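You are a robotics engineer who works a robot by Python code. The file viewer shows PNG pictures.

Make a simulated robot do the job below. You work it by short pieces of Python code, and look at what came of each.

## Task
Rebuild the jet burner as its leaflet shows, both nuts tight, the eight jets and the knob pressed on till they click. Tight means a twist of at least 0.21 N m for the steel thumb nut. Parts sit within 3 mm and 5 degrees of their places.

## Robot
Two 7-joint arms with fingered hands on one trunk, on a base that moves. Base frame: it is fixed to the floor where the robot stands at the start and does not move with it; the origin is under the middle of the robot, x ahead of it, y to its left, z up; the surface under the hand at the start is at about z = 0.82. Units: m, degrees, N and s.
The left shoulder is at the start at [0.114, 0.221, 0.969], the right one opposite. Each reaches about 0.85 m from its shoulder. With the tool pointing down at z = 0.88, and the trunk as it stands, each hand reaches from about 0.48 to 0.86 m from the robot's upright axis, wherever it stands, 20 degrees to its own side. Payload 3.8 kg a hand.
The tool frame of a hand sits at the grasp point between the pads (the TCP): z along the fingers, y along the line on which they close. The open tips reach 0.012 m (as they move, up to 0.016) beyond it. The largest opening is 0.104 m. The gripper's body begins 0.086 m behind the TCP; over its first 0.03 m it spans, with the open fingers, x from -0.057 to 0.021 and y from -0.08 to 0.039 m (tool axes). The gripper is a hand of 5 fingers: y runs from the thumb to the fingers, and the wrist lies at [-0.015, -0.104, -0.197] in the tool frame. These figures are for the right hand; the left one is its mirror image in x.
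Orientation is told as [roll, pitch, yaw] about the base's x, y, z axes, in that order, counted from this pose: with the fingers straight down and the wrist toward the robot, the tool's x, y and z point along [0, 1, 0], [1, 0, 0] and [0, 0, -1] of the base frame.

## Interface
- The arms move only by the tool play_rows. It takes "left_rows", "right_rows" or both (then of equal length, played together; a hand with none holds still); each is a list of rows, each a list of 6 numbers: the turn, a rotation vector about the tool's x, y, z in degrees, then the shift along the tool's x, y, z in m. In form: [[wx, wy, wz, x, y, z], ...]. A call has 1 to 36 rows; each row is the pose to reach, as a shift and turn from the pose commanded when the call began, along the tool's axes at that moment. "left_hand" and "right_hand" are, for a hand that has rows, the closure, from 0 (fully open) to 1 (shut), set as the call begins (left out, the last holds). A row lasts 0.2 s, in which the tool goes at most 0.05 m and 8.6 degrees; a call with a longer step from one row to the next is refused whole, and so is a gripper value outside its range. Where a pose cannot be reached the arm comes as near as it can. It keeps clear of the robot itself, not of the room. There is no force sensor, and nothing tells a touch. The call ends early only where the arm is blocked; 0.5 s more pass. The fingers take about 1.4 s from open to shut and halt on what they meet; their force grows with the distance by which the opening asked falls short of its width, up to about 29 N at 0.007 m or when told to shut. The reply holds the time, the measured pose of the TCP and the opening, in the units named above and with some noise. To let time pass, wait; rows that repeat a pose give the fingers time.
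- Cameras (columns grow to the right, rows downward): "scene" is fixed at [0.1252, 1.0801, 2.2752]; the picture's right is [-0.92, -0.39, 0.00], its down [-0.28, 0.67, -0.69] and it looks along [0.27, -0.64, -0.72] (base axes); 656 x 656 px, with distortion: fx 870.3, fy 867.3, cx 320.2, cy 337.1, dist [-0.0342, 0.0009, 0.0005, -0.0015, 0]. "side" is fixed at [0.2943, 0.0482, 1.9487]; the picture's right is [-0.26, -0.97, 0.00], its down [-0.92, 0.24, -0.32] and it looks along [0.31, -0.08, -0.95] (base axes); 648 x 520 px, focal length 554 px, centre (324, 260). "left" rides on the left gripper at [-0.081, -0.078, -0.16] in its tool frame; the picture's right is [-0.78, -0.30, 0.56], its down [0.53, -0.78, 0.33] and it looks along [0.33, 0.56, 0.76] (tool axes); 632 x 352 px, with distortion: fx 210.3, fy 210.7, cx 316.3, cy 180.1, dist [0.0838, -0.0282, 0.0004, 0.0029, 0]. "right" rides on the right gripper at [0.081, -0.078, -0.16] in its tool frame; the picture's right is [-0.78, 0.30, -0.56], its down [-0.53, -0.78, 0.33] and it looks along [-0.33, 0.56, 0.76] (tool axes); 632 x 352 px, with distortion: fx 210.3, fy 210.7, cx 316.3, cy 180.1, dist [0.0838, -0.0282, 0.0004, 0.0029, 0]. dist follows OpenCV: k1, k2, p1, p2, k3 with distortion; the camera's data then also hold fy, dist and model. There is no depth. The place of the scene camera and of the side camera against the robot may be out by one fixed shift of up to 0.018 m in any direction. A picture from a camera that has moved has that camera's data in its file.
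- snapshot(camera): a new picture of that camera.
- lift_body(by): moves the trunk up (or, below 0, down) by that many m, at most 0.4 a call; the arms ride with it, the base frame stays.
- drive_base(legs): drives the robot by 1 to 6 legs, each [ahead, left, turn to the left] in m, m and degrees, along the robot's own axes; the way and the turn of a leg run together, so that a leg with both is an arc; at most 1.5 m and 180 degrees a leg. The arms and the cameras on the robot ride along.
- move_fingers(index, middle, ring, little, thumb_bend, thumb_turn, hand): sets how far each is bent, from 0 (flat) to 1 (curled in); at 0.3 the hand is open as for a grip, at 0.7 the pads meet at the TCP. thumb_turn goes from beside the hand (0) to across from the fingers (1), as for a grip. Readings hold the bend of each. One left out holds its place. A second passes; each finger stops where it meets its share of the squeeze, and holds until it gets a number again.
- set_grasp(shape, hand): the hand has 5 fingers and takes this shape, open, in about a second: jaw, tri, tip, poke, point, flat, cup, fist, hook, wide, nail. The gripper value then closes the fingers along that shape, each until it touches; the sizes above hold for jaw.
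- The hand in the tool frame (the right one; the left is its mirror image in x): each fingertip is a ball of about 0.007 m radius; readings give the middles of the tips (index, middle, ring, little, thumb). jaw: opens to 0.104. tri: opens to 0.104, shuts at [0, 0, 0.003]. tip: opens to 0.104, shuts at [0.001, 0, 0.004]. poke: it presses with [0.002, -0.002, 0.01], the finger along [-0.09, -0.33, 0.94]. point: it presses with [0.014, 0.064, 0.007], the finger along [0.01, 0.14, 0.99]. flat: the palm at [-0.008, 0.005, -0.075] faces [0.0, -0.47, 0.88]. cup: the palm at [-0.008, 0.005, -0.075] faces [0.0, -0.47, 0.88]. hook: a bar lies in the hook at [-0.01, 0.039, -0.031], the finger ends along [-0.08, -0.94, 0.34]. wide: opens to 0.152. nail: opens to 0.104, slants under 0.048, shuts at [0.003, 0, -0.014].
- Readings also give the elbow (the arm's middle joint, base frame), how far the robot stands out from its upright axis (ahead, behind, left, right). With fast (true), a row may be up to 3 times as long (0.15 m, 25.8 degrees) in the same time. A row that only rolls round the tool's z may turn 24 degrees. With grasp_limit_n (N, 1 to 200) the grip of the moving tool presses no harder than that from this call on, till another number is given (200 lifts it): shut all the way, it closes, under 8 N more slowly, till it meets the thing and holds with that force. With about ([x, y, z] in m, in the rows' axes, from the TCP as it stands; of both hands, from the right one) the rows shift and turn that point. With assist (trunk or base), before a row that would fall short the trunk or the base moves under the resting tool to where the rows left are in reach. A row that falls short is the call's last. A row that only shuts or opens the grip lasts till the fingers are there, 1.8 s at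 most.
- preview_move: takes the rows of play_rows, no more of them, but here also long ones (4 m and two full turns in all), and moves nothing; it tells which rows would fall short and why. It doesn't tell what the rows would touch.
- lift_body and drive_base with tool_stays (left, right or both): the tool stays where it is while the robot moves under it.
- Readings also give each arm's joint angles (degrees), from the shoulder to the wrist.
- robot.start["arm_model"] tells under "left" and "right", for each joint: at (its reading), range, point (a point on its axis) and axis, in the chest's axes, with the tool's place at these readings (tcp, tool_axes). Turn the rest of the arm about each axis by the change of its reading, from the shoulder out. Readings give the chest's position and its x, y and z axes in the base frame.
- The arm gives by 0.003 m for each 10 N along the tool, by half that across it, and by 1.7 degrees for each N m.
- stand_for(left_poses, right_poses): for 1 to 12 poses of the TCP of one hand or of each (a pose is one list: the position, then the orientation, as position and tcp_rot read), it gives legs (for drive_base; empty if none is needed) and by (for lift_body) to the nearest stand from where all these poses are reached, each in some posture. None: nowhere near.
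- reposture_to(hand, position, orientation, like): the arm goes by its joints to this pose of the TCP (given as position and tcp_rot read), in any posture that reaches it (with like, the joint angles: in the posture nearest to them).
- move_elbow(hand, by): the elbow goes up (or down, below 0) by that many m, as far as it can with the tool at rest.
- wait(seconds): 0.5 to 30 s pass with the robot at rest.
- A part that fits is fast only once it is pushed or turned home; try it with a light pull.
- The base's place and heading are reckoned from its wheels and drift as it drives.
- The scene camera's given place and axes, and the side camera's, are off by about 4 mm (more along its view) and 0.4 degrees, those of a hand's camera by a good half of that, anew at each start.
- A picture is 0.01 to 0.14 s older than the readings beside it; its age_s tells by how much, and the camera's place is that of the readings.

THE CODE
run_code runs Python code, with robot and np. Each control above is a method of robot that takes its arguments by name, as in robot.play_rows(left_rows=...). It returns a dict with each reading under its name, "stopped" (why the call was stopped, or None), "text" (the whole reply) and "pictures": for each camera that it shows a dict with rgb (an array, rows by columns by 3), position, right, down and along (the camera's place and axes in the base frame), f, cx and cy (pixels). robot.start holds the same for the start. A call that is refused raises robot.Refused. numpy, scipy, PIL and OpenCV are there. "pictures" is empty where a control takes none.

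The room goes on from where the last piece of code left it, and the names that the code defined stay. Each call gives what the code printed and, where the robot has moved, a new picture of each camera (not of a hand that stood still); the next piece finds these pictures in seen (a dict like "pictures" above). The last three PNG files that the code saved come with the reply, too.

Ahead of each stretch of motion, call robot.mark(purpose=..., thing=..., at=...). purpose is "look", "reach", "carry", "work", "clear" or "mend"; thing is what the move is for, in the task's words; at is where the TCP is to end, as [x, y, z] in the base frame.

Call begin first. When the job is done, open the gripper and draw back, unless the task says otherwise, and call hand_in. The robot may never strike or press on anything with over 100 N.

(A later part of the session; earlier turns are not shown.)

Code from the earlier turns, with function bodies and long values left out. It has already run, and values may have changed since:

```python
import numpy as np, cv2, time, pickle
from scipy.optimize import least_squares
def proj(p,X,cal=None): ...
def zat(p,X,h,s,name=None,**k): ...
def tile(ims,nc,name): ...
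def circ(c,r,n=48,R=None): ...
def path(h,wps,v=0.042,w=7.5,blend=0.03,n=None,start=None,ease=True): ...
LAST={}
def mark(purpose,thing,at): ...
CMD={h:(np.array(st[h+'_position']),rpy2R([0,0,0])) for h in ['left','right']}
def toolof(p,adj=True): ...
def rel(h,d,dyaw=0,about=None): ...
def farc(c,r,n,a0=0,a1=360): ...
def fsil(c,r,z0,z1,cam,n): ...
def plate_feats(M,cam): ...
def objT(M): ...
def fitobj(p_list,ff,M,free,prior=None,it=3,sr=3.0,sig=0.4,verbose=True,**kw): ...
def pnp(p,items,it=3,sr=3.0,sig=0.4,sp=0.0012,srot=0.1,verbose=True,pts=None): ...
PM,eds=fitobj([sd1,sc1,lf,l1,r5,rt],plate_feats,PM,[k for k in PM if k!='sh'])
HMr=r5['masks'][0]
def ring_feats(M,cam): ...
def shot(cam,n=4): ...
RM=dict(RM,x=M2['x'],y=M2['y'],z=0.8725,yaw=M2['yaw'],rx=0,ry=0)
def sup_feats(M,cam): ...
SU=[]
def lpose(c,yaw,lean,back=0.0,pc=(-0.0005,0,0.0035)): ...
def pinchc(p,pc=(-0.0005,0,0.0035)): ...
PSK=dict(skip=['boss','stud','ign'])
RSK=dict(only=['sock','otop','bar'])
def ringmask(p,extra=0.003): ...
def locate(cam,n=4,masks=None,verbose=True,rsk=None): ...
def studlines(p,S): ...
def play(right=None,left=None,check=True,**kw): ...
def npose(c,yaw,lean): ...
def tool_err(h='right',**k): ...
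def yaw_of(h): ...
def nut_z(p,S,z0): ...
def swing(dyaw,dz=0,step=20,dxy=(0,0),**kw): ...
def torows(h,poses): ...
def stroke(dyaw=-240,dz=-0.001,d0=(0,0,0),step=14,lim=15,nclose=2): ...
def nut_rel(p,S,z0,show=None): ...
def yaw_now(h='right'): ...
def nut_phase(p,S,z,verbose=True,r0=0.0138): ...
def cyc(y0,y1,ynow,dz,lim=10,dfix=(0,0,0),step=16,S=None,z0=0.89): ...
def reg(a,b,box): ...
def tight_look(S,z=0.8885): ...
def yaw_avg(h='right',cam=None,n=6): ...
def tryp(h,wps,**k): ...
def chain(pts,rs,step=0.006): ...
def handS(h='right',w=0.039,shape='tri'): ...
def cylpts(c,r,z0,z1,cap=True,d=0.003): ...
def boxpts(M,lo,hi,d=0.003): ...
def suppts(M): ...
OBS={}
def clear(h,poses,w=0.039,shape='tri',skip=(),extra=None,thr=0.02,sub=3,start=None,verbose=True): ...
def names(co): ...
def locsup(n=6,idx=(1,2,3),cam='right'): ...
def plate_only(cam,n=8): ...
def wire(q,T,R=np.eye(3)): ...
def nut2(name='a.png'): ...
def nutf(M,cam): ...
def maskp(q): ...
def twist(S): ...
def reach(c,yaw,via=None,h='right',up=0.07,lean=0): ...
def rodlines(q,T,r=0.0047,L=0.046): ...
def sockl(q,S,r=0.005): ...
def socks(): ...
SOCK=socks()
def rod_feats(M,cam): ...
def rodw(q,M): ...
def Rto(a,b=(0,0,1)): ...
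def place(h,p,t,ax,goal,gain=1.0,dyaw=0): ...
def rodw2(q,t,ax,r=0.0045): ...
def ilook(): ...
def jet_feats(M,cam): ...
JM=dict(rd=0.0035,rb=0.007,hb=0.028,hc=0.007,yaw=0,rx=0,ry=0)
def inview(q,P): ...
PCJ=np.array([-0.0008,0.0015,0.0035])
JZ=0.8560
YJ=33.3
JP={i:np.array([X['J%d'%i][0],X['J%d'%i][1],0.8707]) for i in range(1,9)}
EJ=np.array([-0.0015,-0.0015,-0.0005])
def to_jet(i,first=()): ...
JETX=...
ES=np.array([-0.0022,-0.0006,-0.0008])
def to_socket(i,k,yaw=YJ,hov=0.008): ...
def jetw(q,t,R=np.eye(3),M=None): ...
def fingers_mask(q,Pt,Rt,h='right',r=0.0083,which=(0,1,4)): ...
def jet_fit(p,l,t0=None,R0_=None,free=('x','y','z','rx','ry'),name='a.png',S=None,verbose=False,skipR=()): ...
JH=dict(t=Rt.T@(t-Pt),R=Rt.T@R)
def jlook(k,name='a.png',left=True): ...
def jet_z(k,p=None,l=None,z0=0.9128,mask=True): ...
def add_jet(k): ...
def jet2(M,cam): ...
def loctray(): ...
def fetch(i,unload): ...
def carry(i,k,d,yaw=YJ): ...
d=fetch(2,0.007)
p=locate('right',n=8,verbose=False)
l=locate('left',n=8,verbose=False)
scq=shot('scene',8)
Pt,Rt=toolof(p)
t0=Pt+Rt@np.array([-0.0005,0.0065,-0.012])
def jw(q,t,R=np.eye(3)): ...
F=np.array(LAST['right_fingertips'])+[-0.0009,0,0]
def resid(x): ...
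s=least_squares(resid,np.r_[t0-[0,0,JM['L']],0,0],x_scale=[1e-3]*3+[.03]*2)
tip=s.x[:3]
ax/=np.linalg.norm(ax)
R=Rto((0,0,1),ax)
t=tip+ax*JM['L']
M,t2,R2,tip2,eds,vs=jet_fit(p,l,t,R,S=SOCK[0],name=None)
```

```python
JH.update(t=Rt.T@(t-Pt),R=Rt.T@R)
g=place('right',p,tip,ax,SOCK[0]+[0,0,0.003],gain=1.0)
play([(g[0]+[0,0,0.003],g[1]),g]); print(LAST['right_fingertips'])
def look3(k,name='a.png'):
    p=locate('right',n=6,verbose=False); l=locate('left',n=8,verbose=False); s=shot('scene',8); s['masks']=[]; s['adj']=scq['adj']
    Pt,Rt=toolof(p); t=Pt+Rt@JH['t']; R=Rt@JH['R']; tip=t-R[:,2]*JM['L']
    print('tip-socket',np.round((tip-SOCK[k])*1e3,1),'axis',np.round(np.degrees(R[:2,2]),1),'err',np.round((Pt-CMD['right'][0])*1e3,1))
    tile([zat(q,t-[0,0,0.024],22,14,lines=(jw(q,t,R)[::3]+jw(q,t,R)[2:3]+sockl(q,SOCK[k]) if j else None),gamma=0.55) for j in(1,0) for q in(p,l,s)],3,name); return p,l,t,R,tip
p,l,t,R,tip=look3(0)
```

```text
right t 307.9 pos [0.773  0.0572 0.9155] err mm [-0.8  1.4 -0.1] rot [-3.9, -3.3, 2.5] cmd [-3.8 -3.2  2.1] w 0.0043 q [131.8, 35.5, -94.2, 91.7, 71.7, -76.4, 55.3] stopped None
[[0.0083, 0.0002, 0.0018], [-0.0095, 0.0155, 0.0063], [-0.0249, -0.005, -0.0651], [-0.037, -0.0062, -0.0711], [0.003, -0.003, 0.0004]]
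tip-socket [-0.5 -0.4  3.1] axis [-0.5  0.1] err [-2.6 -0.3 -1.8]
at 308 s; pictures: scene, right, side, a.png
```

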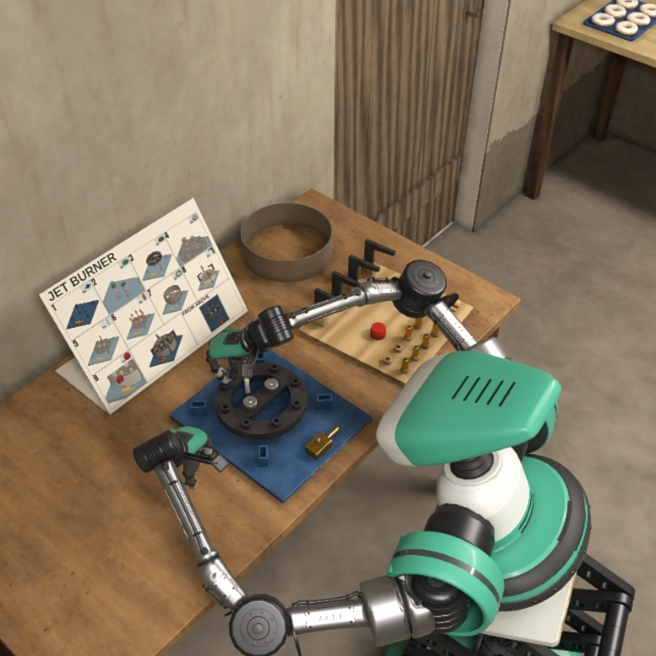

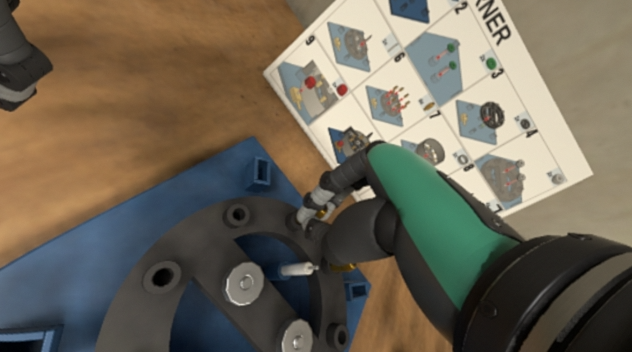

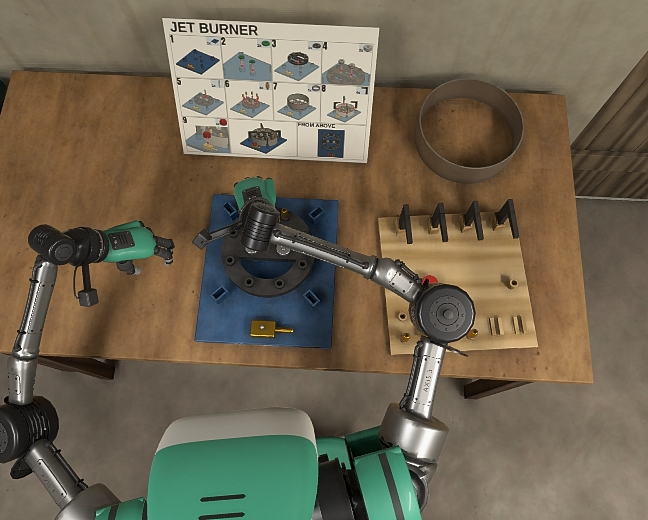

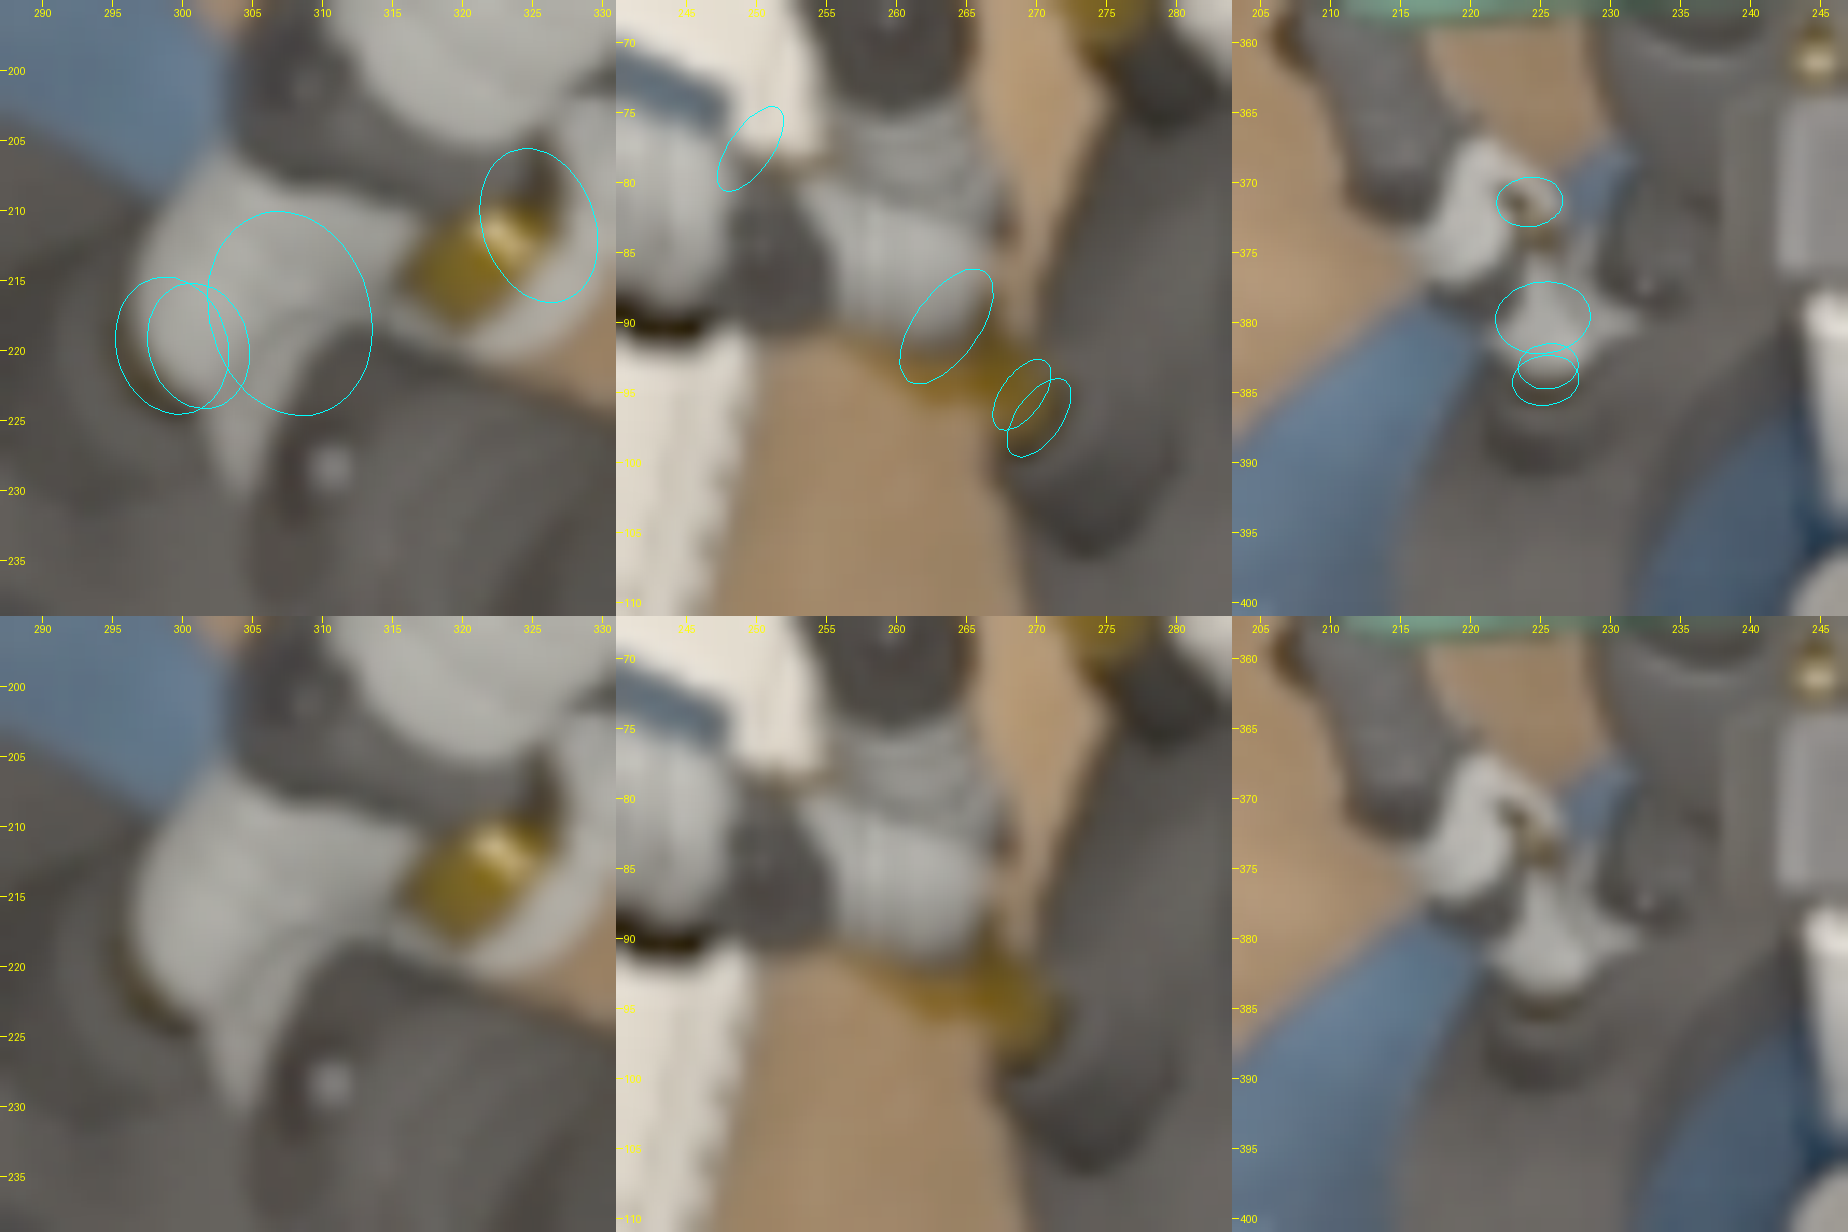

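```python
mark('work','jet',SOCK[0]+[0,0,0.015])
ab=CMD['right'][0]+CMD['right'][1]@JH['t']
play([rel('right',(0.0004,0.0001,dz),dy,about=ab) for dz,dy in((-0.0015,-1),(-0.003,-3),(-0.0045,-6),(-0.006,-9))]); print(LAST['right_fingertips'])
p,l,t,R,tip=look3(0)
```

```text
right t 309.4 pos [0.7733 0.0568 0.9116] err mm [-1.2 -0.4  2. ] rot [-3.7, -3.3, -6.5] cmd [-3.8 -3.2 -6.9] w 0.0036 q [132.4, 32.2, -96.1, 89.8, 70.0, -80.7, 64.6] stopped None
[[0.0081, -0.0002, 0.0025], [-0.0109, 0.0148, 0.006], [-0.0249, -0.005, -0.0651], [-0.037, -0.0062, -0.0711], [0.001, -0.0029, 0.0002]]
tip-socket [ 0.5 -0.5  0.5] axis [-0.6 -0.1] err [-2.1 -0.5  1.6]
at 309 s; pictures: scene, right, side, a.png
```

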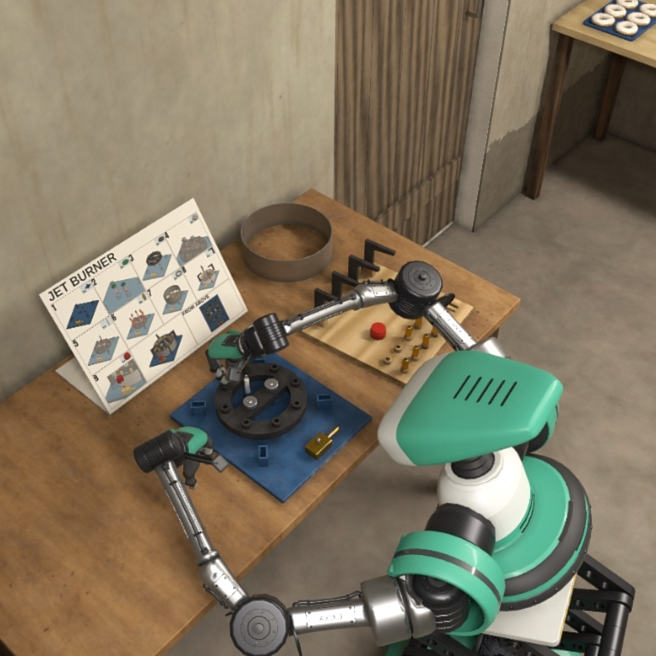

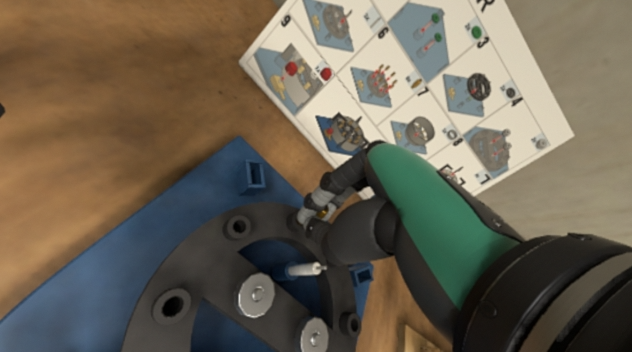

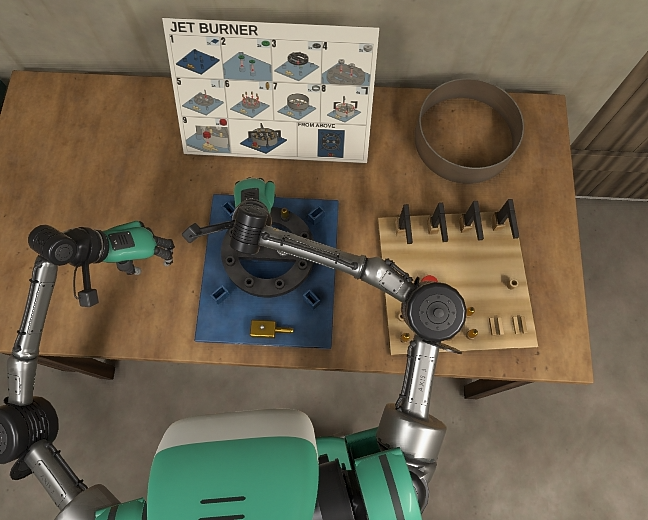

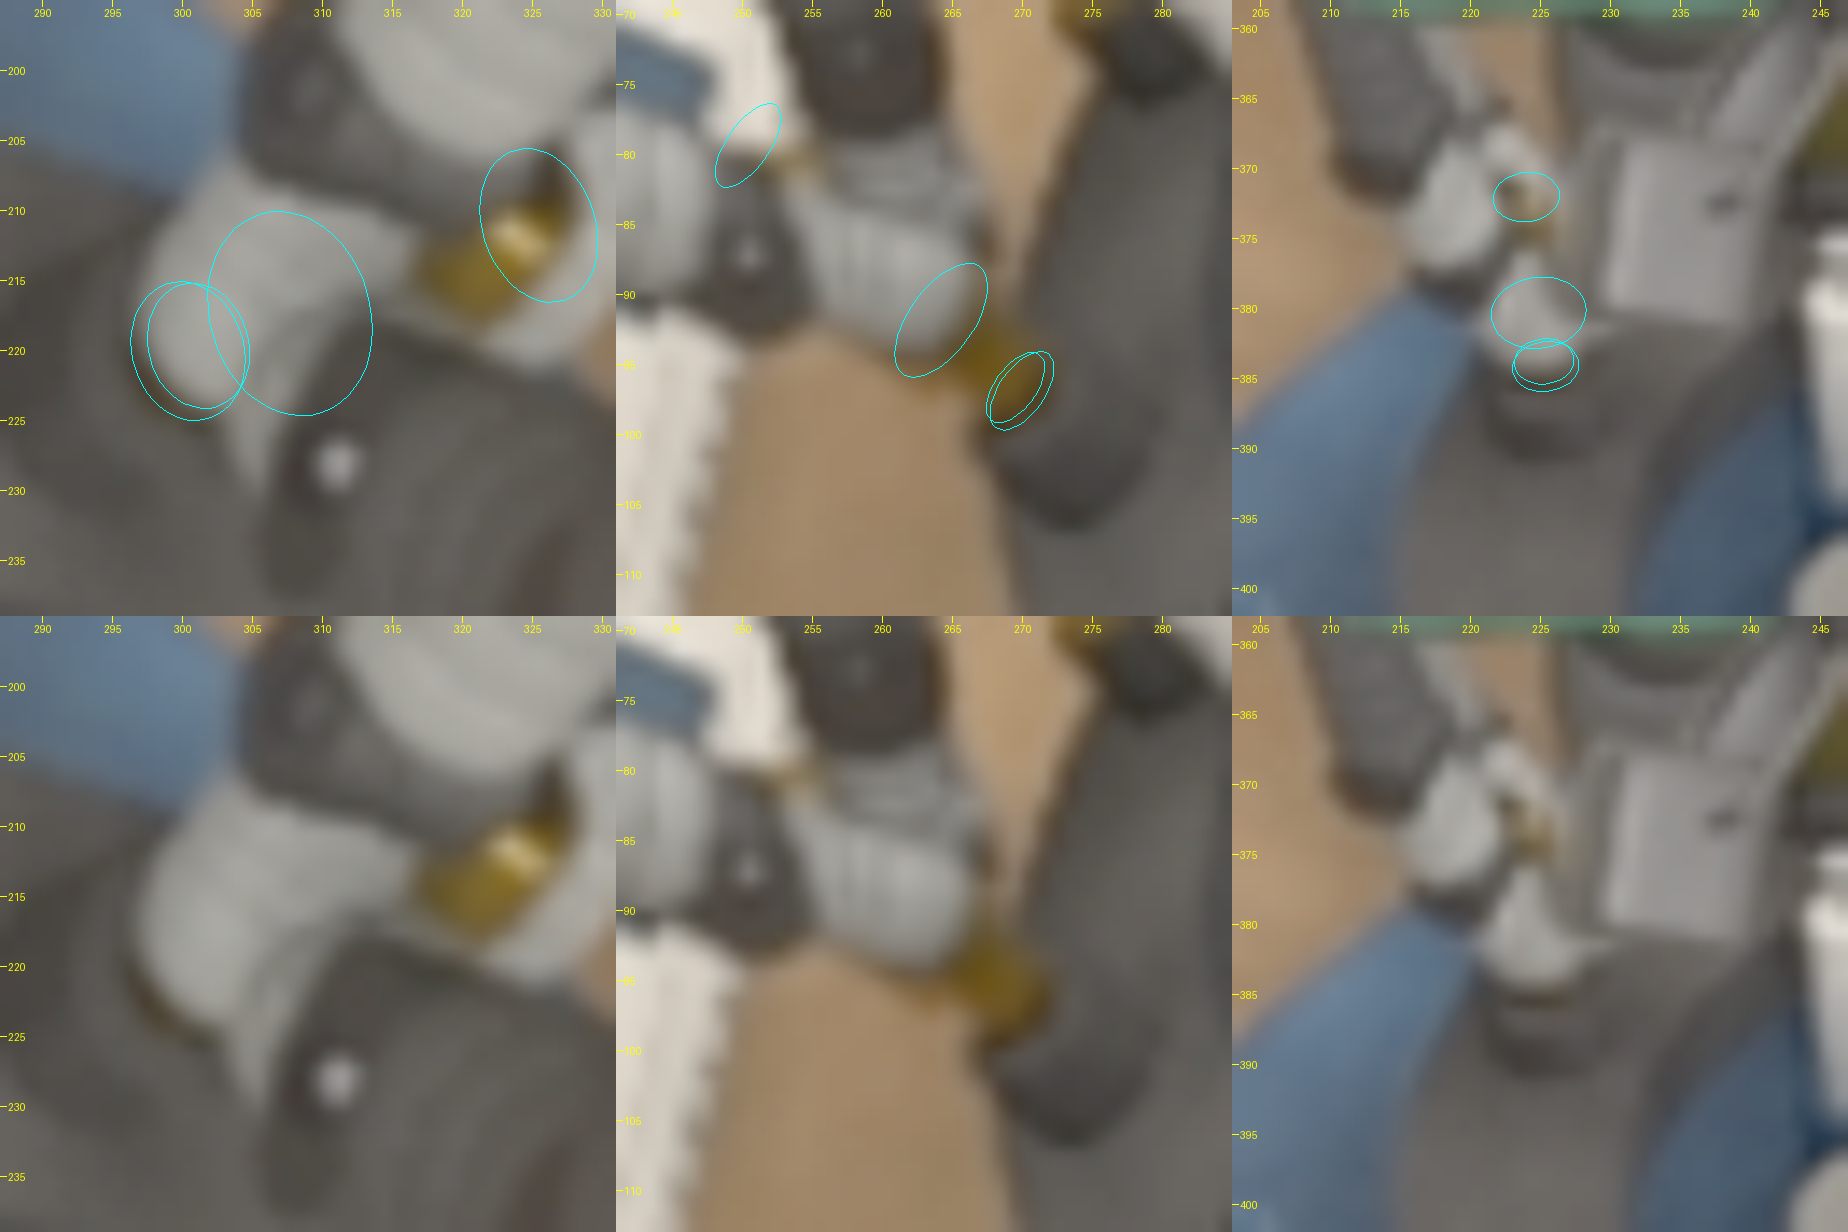

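```python
ab=CMD['right'][0]+CMD['right'][1]@JH['t']
play([rel('right',(dx,dy_,dz),dy,about=ab) for dx,dy_,dz,dy in((0.0002,-0.0001,0.0025,0),(0.0009,-0.0006,0.003,2),(0.0009,-0.0006,0.0015,5),(0.0009,-0.0006,0.0,8),(0.0009,-0.0006,-0.001,11))]); print(LAST['right_fingertips'])
p,l,t,R,tip=look3(0)
```

```text
right t 310.8 pos [0.7745 0.0561 0.9089] err mm [-0.5  1.1  0.3] rot [-3.7, -3.0, 4.2] cmd [-3.8 -3.2  4.1] w 0.0036 q [130.6, 36.1, -94.1, 91.3, 72.0, -74.7, 53.2] stopped None
[[0.0085, 0.0003, 0.0014], [-0.0109, 0.0148, 0.006], [-0.0249, -0.005, -0.0651], [-0.037, -0.0062, -0.0711], [0.001, -0.0029, 0.0002]]
tip-socket [ 1.9 -1.6 -2.8] axis [-0.2 -0.1] err [-1.4 -1.  -0.6]
at 311 s; pictures: scene, right, side, a.png
```

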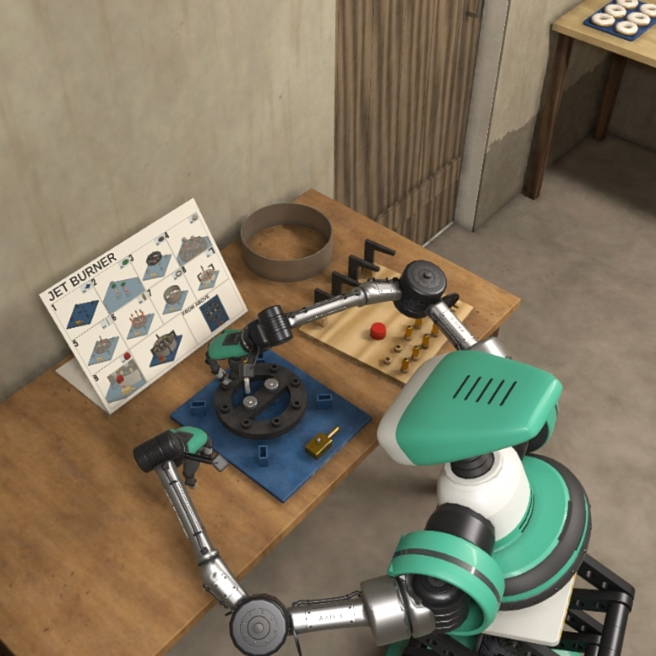

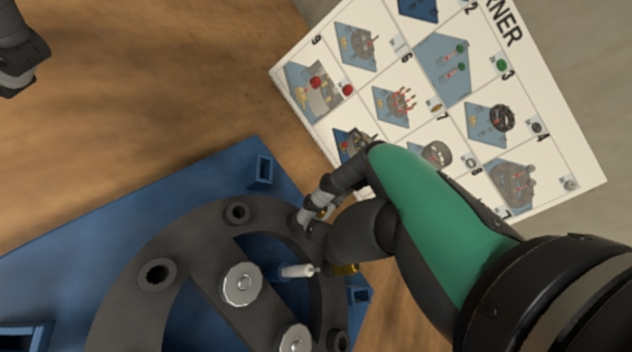

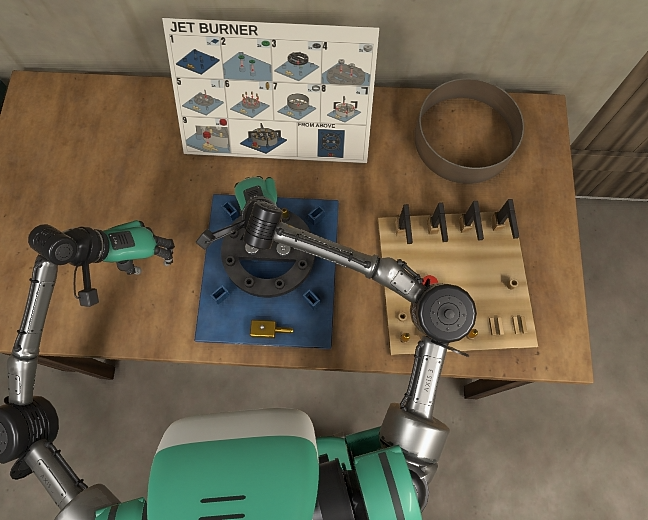

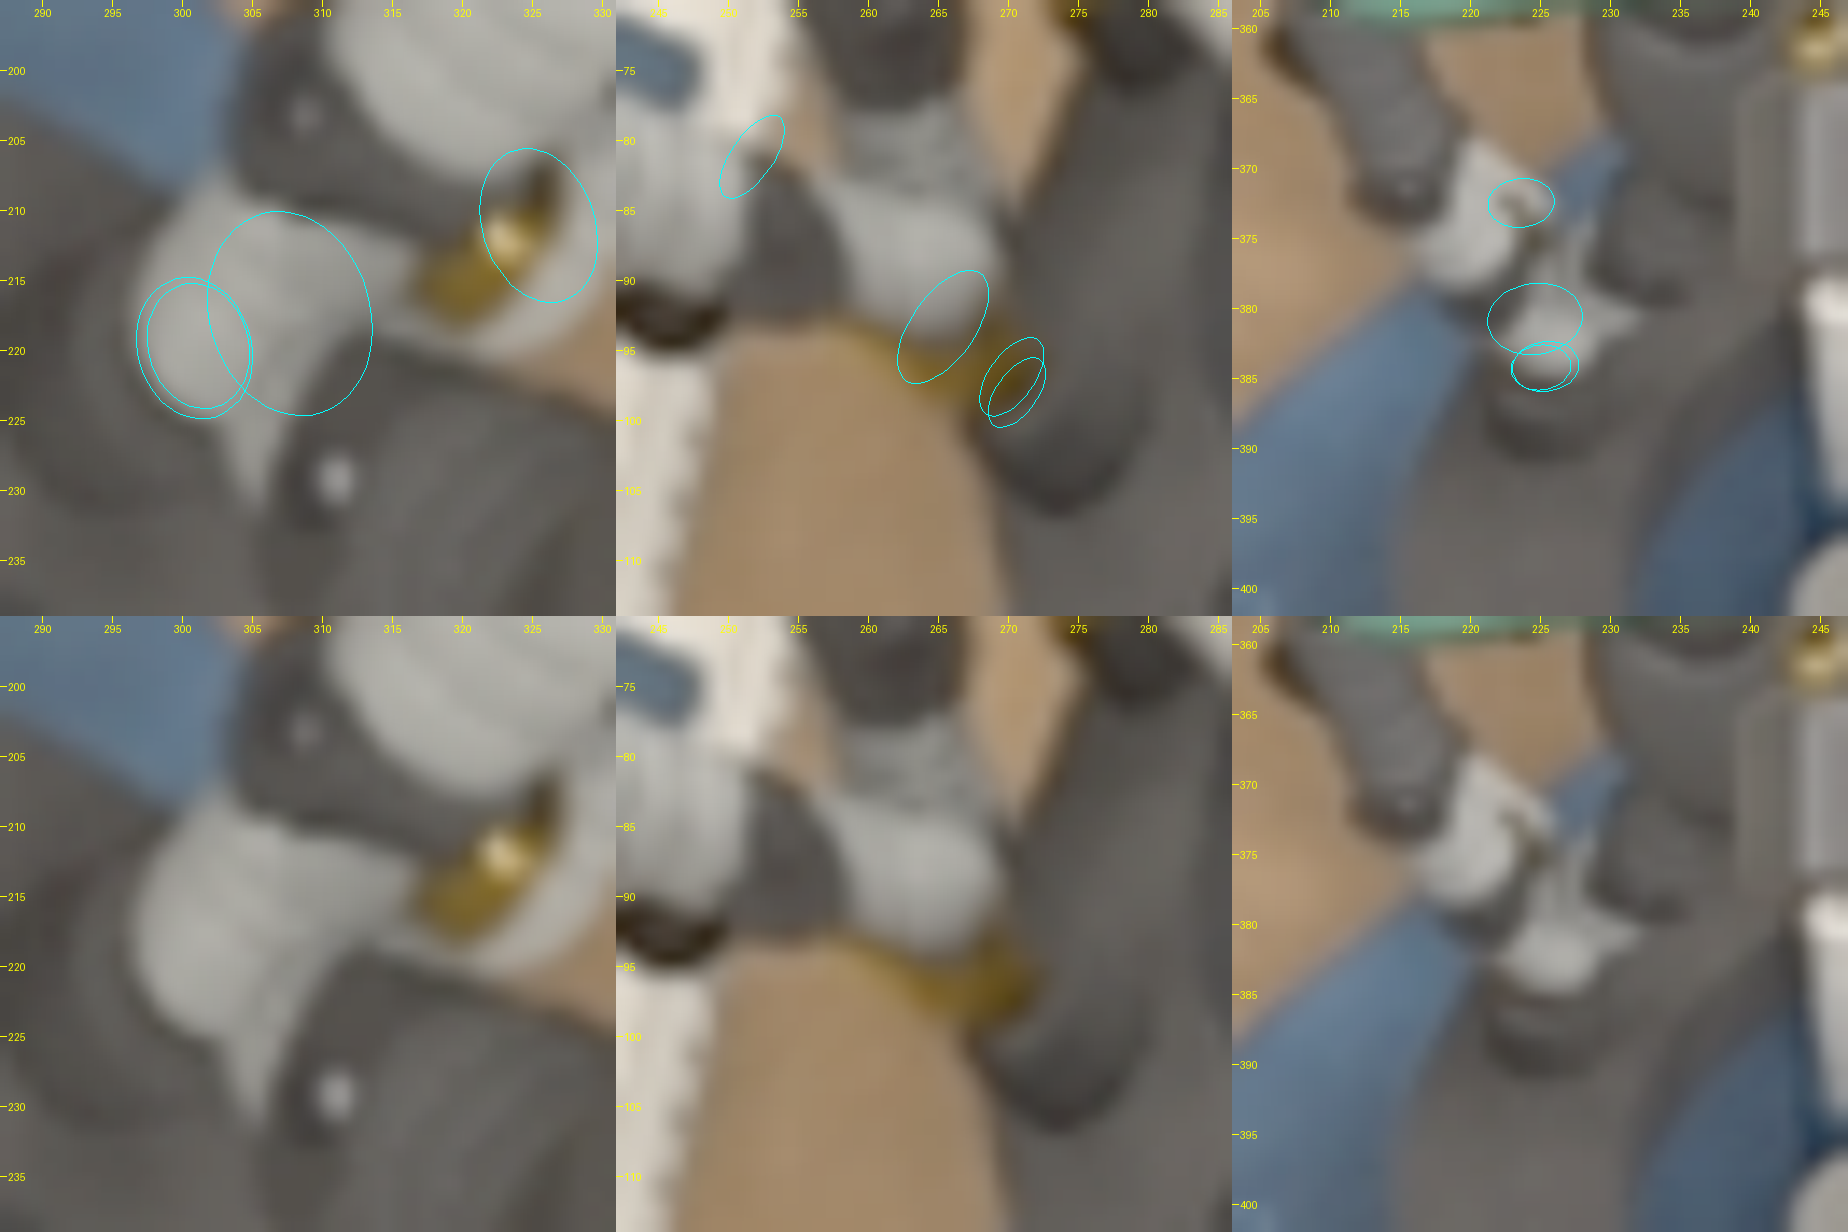

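```python
play([rel('right',(-0.001,0.0008,-dz)) for dz in(0.003,0.006,0.009,0.0115,0.013)],quiet=True); print(LAST['right_fingertips'])
p,l,t,R,tip=look3(0,'b.png'); zp=toolof(p)[0][2]; ez=zp-CMD['right'][0][2]; print('force ~',(ez+0.0014)/0.0003)
```

```text
[[0.0093, -0.001, 0.0017], [-0.0105, 0.0125, 0.006], [-0.0249, -0.005, -0.0651], [-0.037, -0.0062, -0.0711], [0.0027, -0.0023, 0.0006]]
tip-socket [ -0.9  -2.4 -10.2] axis [-0.6 -0.1] err [-3.4 -2.6  4.9]
force ~ 20.957981521844655
at 312 s; pictures: scene, right, side, b.png
```

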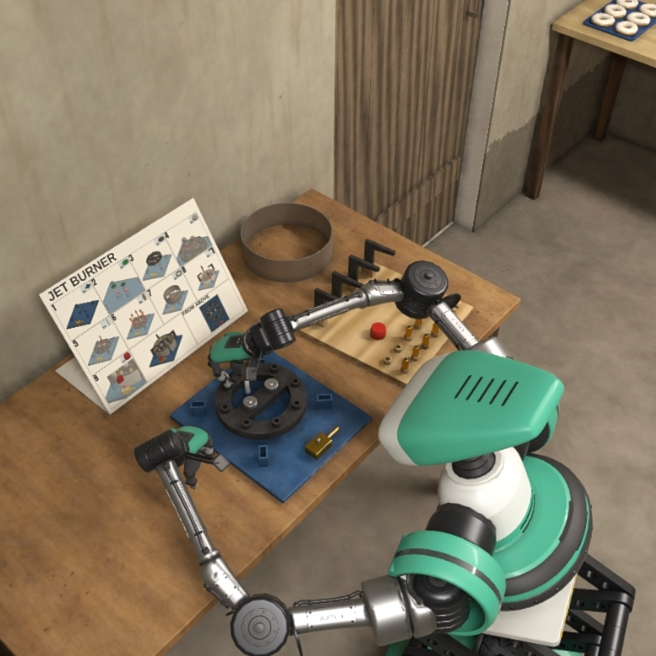

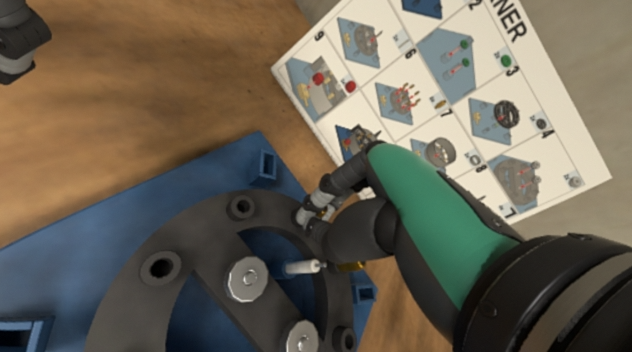

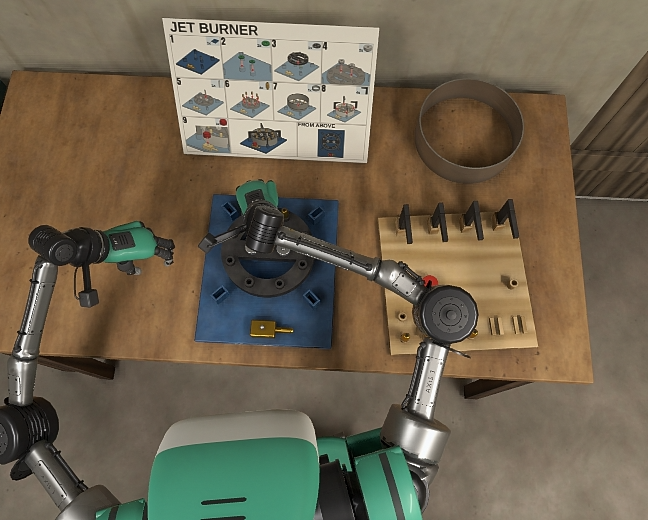

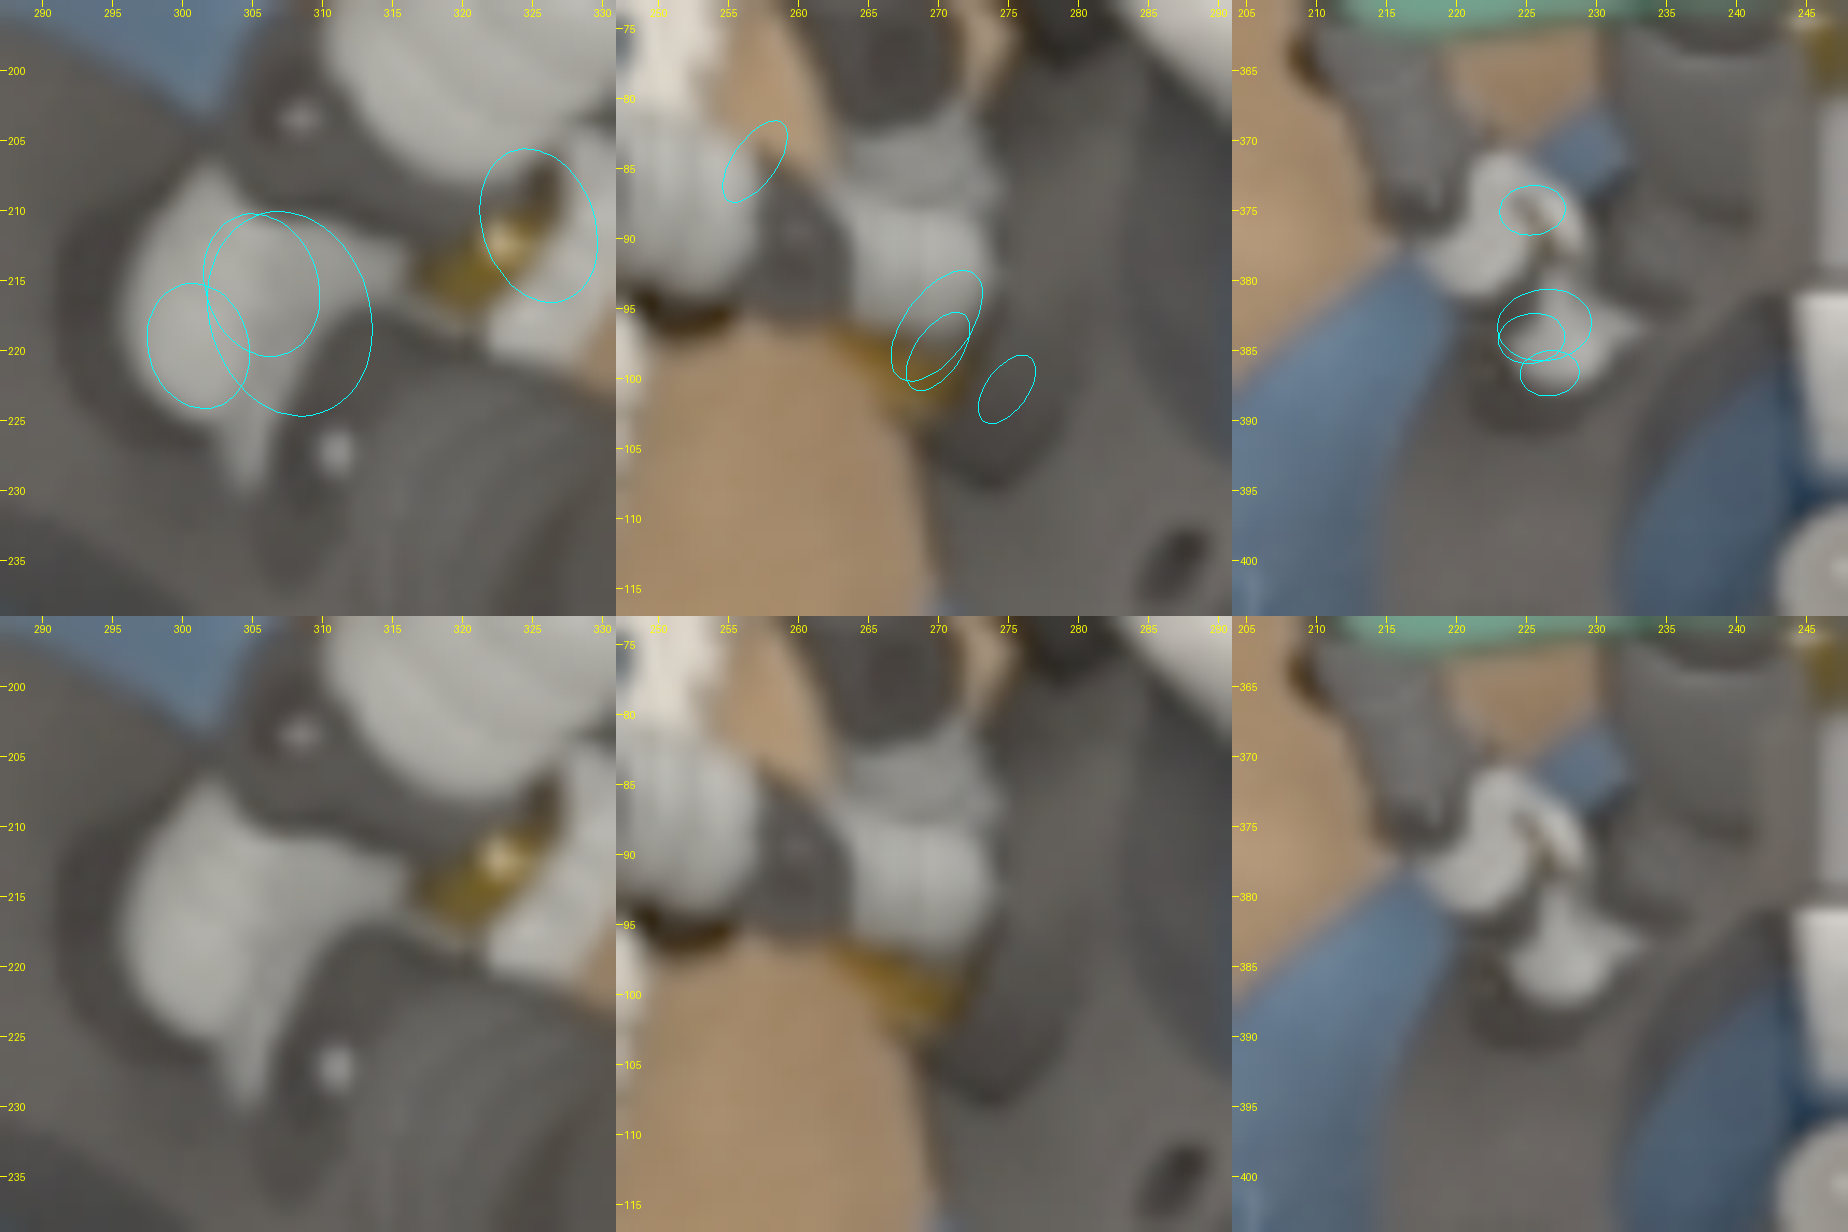

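```python
play([rel('right',(0,0,dz)) for dz in(0.004,0.007,0.0083)],quiet=True)
p,e=tool_err(); print('pull: err',e*1e3,'tool rose',(toolof(p)[0][2]-zp)*1e3)
mark('clear','jet',CMD['right'][0]+[0,0,0.04])
y_=CMD['right'][1][:,1]
play([rel('right',y_*0.002+[0,0,-0.001]),rel('right',y_*0.005+[0,0,-0.001])],rh=0.70,quiet=True)
p=locate('right',n=6,verbose=False); l=locate('left',n=8,verbose=False); print(jet_z(0,p,l),LAST['right_fingertips'])
t=SOCK[0]+[0,0,0.027]
tile([zat(q,t-[0,0,0.012],24,13,lines=jw(q,t)[:3],gamma=0.6) for q in(p,l)],2,'a.png'); add_jet(0)
```

```text
pull: err [-3.5432 -3.0038 -3.1545] tool rose 0.2581044183928016
[np.float64(27.1), np.float64(26.65)] [[0.0092, 0.0249, 0.0039], [-0.0093, 0.0249, 0.0037], [-0.0251, -0.0059, -0.0576], [-0.036, -0.009, -0.0618], [-0.0007, -0.023, 0.003]]
at 314 s; pictures: scene, right, side, a.png
```

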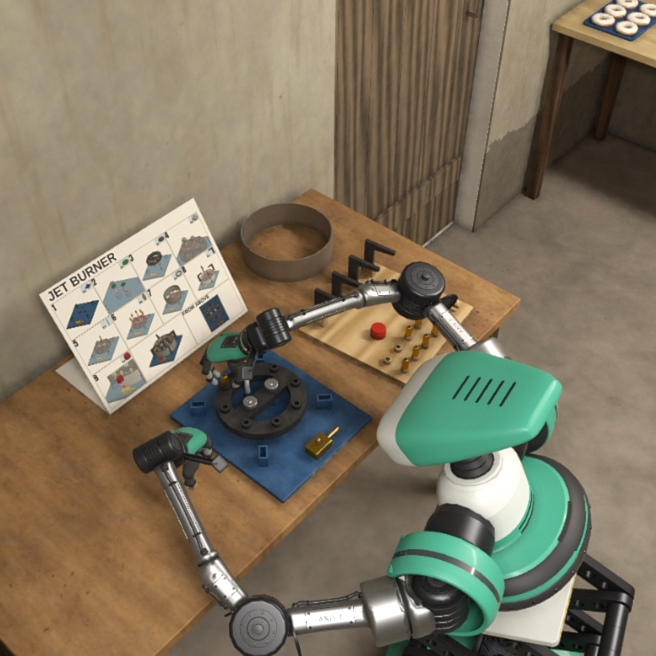

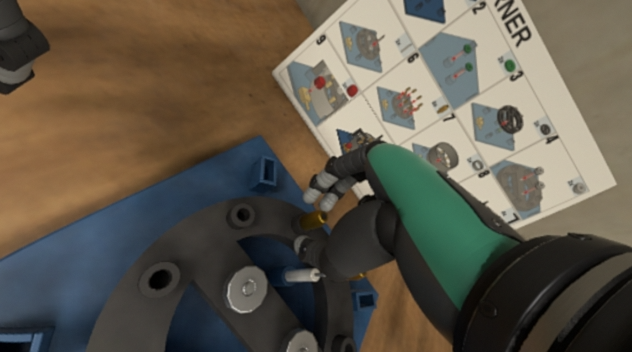

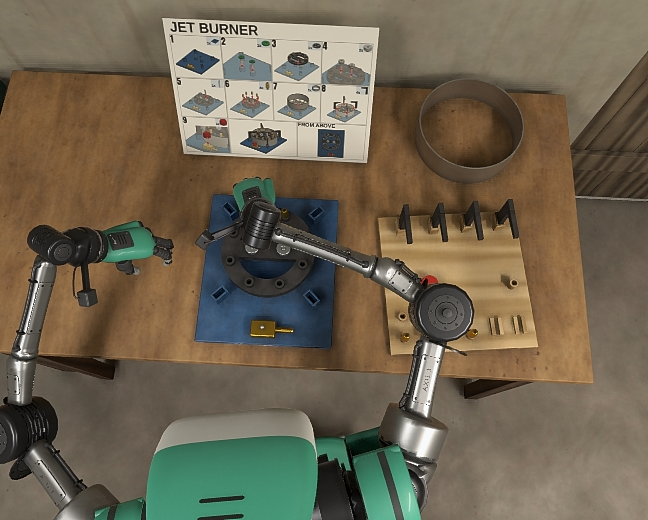

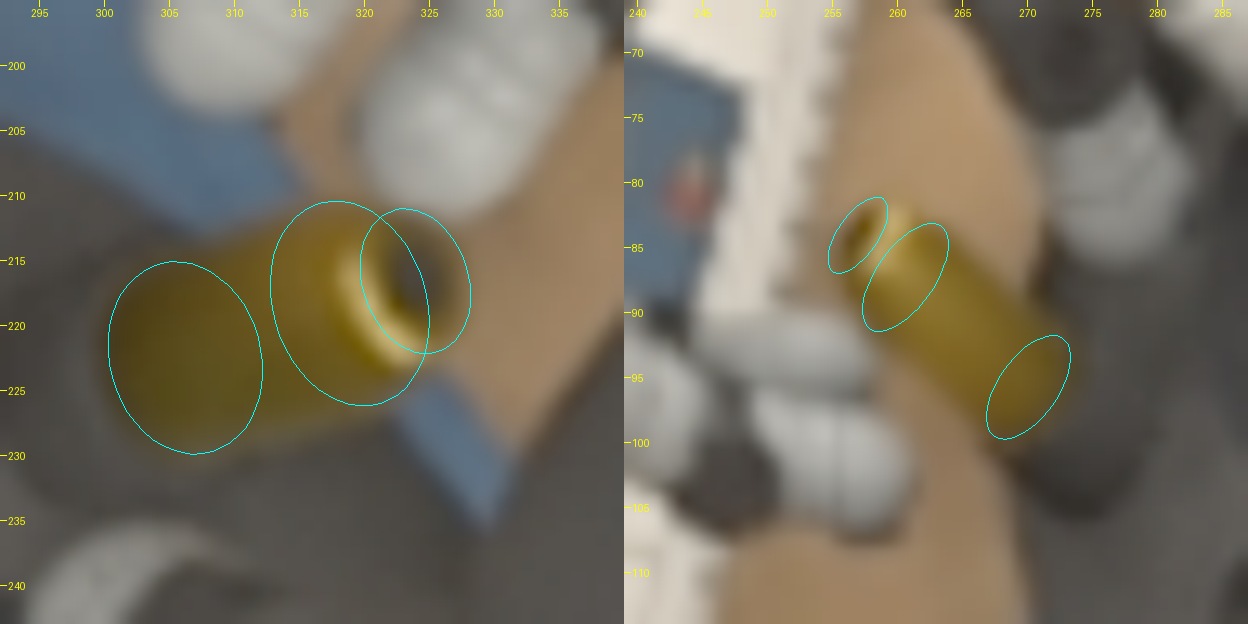

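```python
EJ=np.array([-0.0024,-0.0014,-0.0016]); CJ=0.955
def fetch(i,unload=None):
    P_=CMD['right']; g=P_ if unload is None else rel('right',(0,0,unload)); CMD['right']=g
    c=np.array([JP[i][0],JP[i][1],JZ+0.012])-EJ; a=g[0]+[0,0,0.042]; b=c+[0,0,0.04]; m=a*0.4+b*0.6; m[2]=0.938
    wps=[(a,g[1]),lpose(m,YJ,0,0,PCJ),lpose(b,YJ,0,0,PCJ),lpose(c+[0,0,0.004],YJ,0,0,PCJ)]
    pp=path('right',wps,blend=0.02)+[lpose(c,YJ,0,0,PCJ)]; clear('right',pp,w=0.028,thr=0.009); CMD['right']=P_
    if unload is not None: mark('clear','jet',a); play([g,g],rh=0.73,quiet=True)
    mark('reach','jet',lpose(c-[0,0,0.012],YJ,0,0,PCJ)[0]); play(pp,quiet=True,rh=0.73)
    p=loctray(); v=maskp(p)
    M,e=fitobj([v],jet_feats,dict(JM,rd=0.0024,rb=0.0074,x=JP[i][0],y=JP[i][1],z=JP[i][2]),['x','y'],verbose=False); t=objT(M)[0]; d=t-pinchc(p,PCJ); d[2]-=JP[i][2]-JZ
    print('jet',i,'map diff',np.round((t-JP[i])*1e3,1),'to go',np.round(d*1e3,1),'err',np.round((toolof(p)[0]-CMD['right'][0])*1e3,1),'w',LAST['right_width'])
    assert np.abs(d[:2]).max()<0.004 and abs(d[2]+0.012)<0.004
    play([rel('right',d*[0.9,0.9,0.6]),rel('right',d*[0.9,0.9,1])],quiet=True)
    p=loctray(); d=t-pinchc(p,PCJ); d[2]-=JP[i][2]-JZ; print('  left',np.round(d*1e3,1))
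    zat(p,t-[0,0,0.015],30,10,'b.png',lines=jetw(p,t)[:3],gamma=0.85); return d
def carry(i,k,yaw=YJ):
    S=SOCK[k]; mark('carry','jet',[S[0],S[1],S[2]+0.015]); OBS.pop('J%d'%i,None); g=CMD['right']
    c=S+[0,0,0.009+0.0225]-ES; up=[rel('right',(0,0,z_)) for z_ in(0.004,0.014)]
    a=g[0]+[0,0,0.062]; b=np.array([c[0],c[1],0.955]); m=a*0.55+b*0.45; m[2]=0.953
    wps=[(a,g[1]),lpose(m,(yaw+YJ)/2,0,0,PCJ),lpose(b,yaw,0,0,PCJ),lpose(c+[0,0,0.008],yaw,0,0,PCJ)]
    pp=up+path('right',wps,start=up[-1],blend=0.02)+[lpose(c+[0,0,0.003],yaw,0,0,PCJ),lpose(c,yaw,0,0,PCJ)]
    clear('right',pp,w=0.012,extra=JETX,thr=0.009)
    play([g]*2+pp,rh=CJ,grasp_limit_n=16,quiet=True); print(np.array(LAST['right_fingertips'])[[0,1,4]].ravel())
    p=locate('right',n=6,verbose=False); l=locate('left',n=8,verbose=False); Pt,Rt=toolof(p)
    M,t,R,tip,eds,vs=jet_fit(p,l,Pt+Rt@np.array([-0.0005,0.0007,-0.012]),S=S,verbose=False)
    JH.update(t=Rt.T@(t-Pt),R=Rt.T@R)
    print('held: top in hand',np.round(JH['t']*1e3,1),'tip-socket',np.round((tip-S)*1e3,1),'axis',np.round(np.degrees(R[:2,2]),1),'err',np.round((Pt-CMD['right'][0])*1e3,1),'w',LAST['right_width'])
    return p,l,t,R,tip
d=fetch(3)
if np.abs(d[:2]).max()<0.0013: p,l,t,R,tip=carry(3,6)
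```

```text
clear: J3 6mm row16 thumb, S0 7mm row1 middle
pnp right [0.14 0.5  0.65] [0.03 0.03 0.05] n 138 med 0.19
jet 3 map diff [ 0.2 -0.2  0. ] to go [ -0.4  -1.3 -13. ] err [-1.8 -0.3 -0.6] w 0.0266
pnp right [-0.73 -0.75 -0.36] [ 0.14  0.07 -0.03] n 139 med 0.17
  left [-0.6  0.1  0.8]
clear: table 2mm row1 load, socks 9mm row16 load
[ 0.0088  0.0093  0.0042 -0.0095  0.0082  0.0033  0.0008 -0.0119  0.0026]
held: top in hand [  0.4   1.8 -13.5] tip-socket [-2.1  0.1 10.9] axis [3.5 1.4] err [-1.6 -0.7 -0.7] w 0.0079
at 322 s; pictures: scene, right, side, b.png, a.png
```

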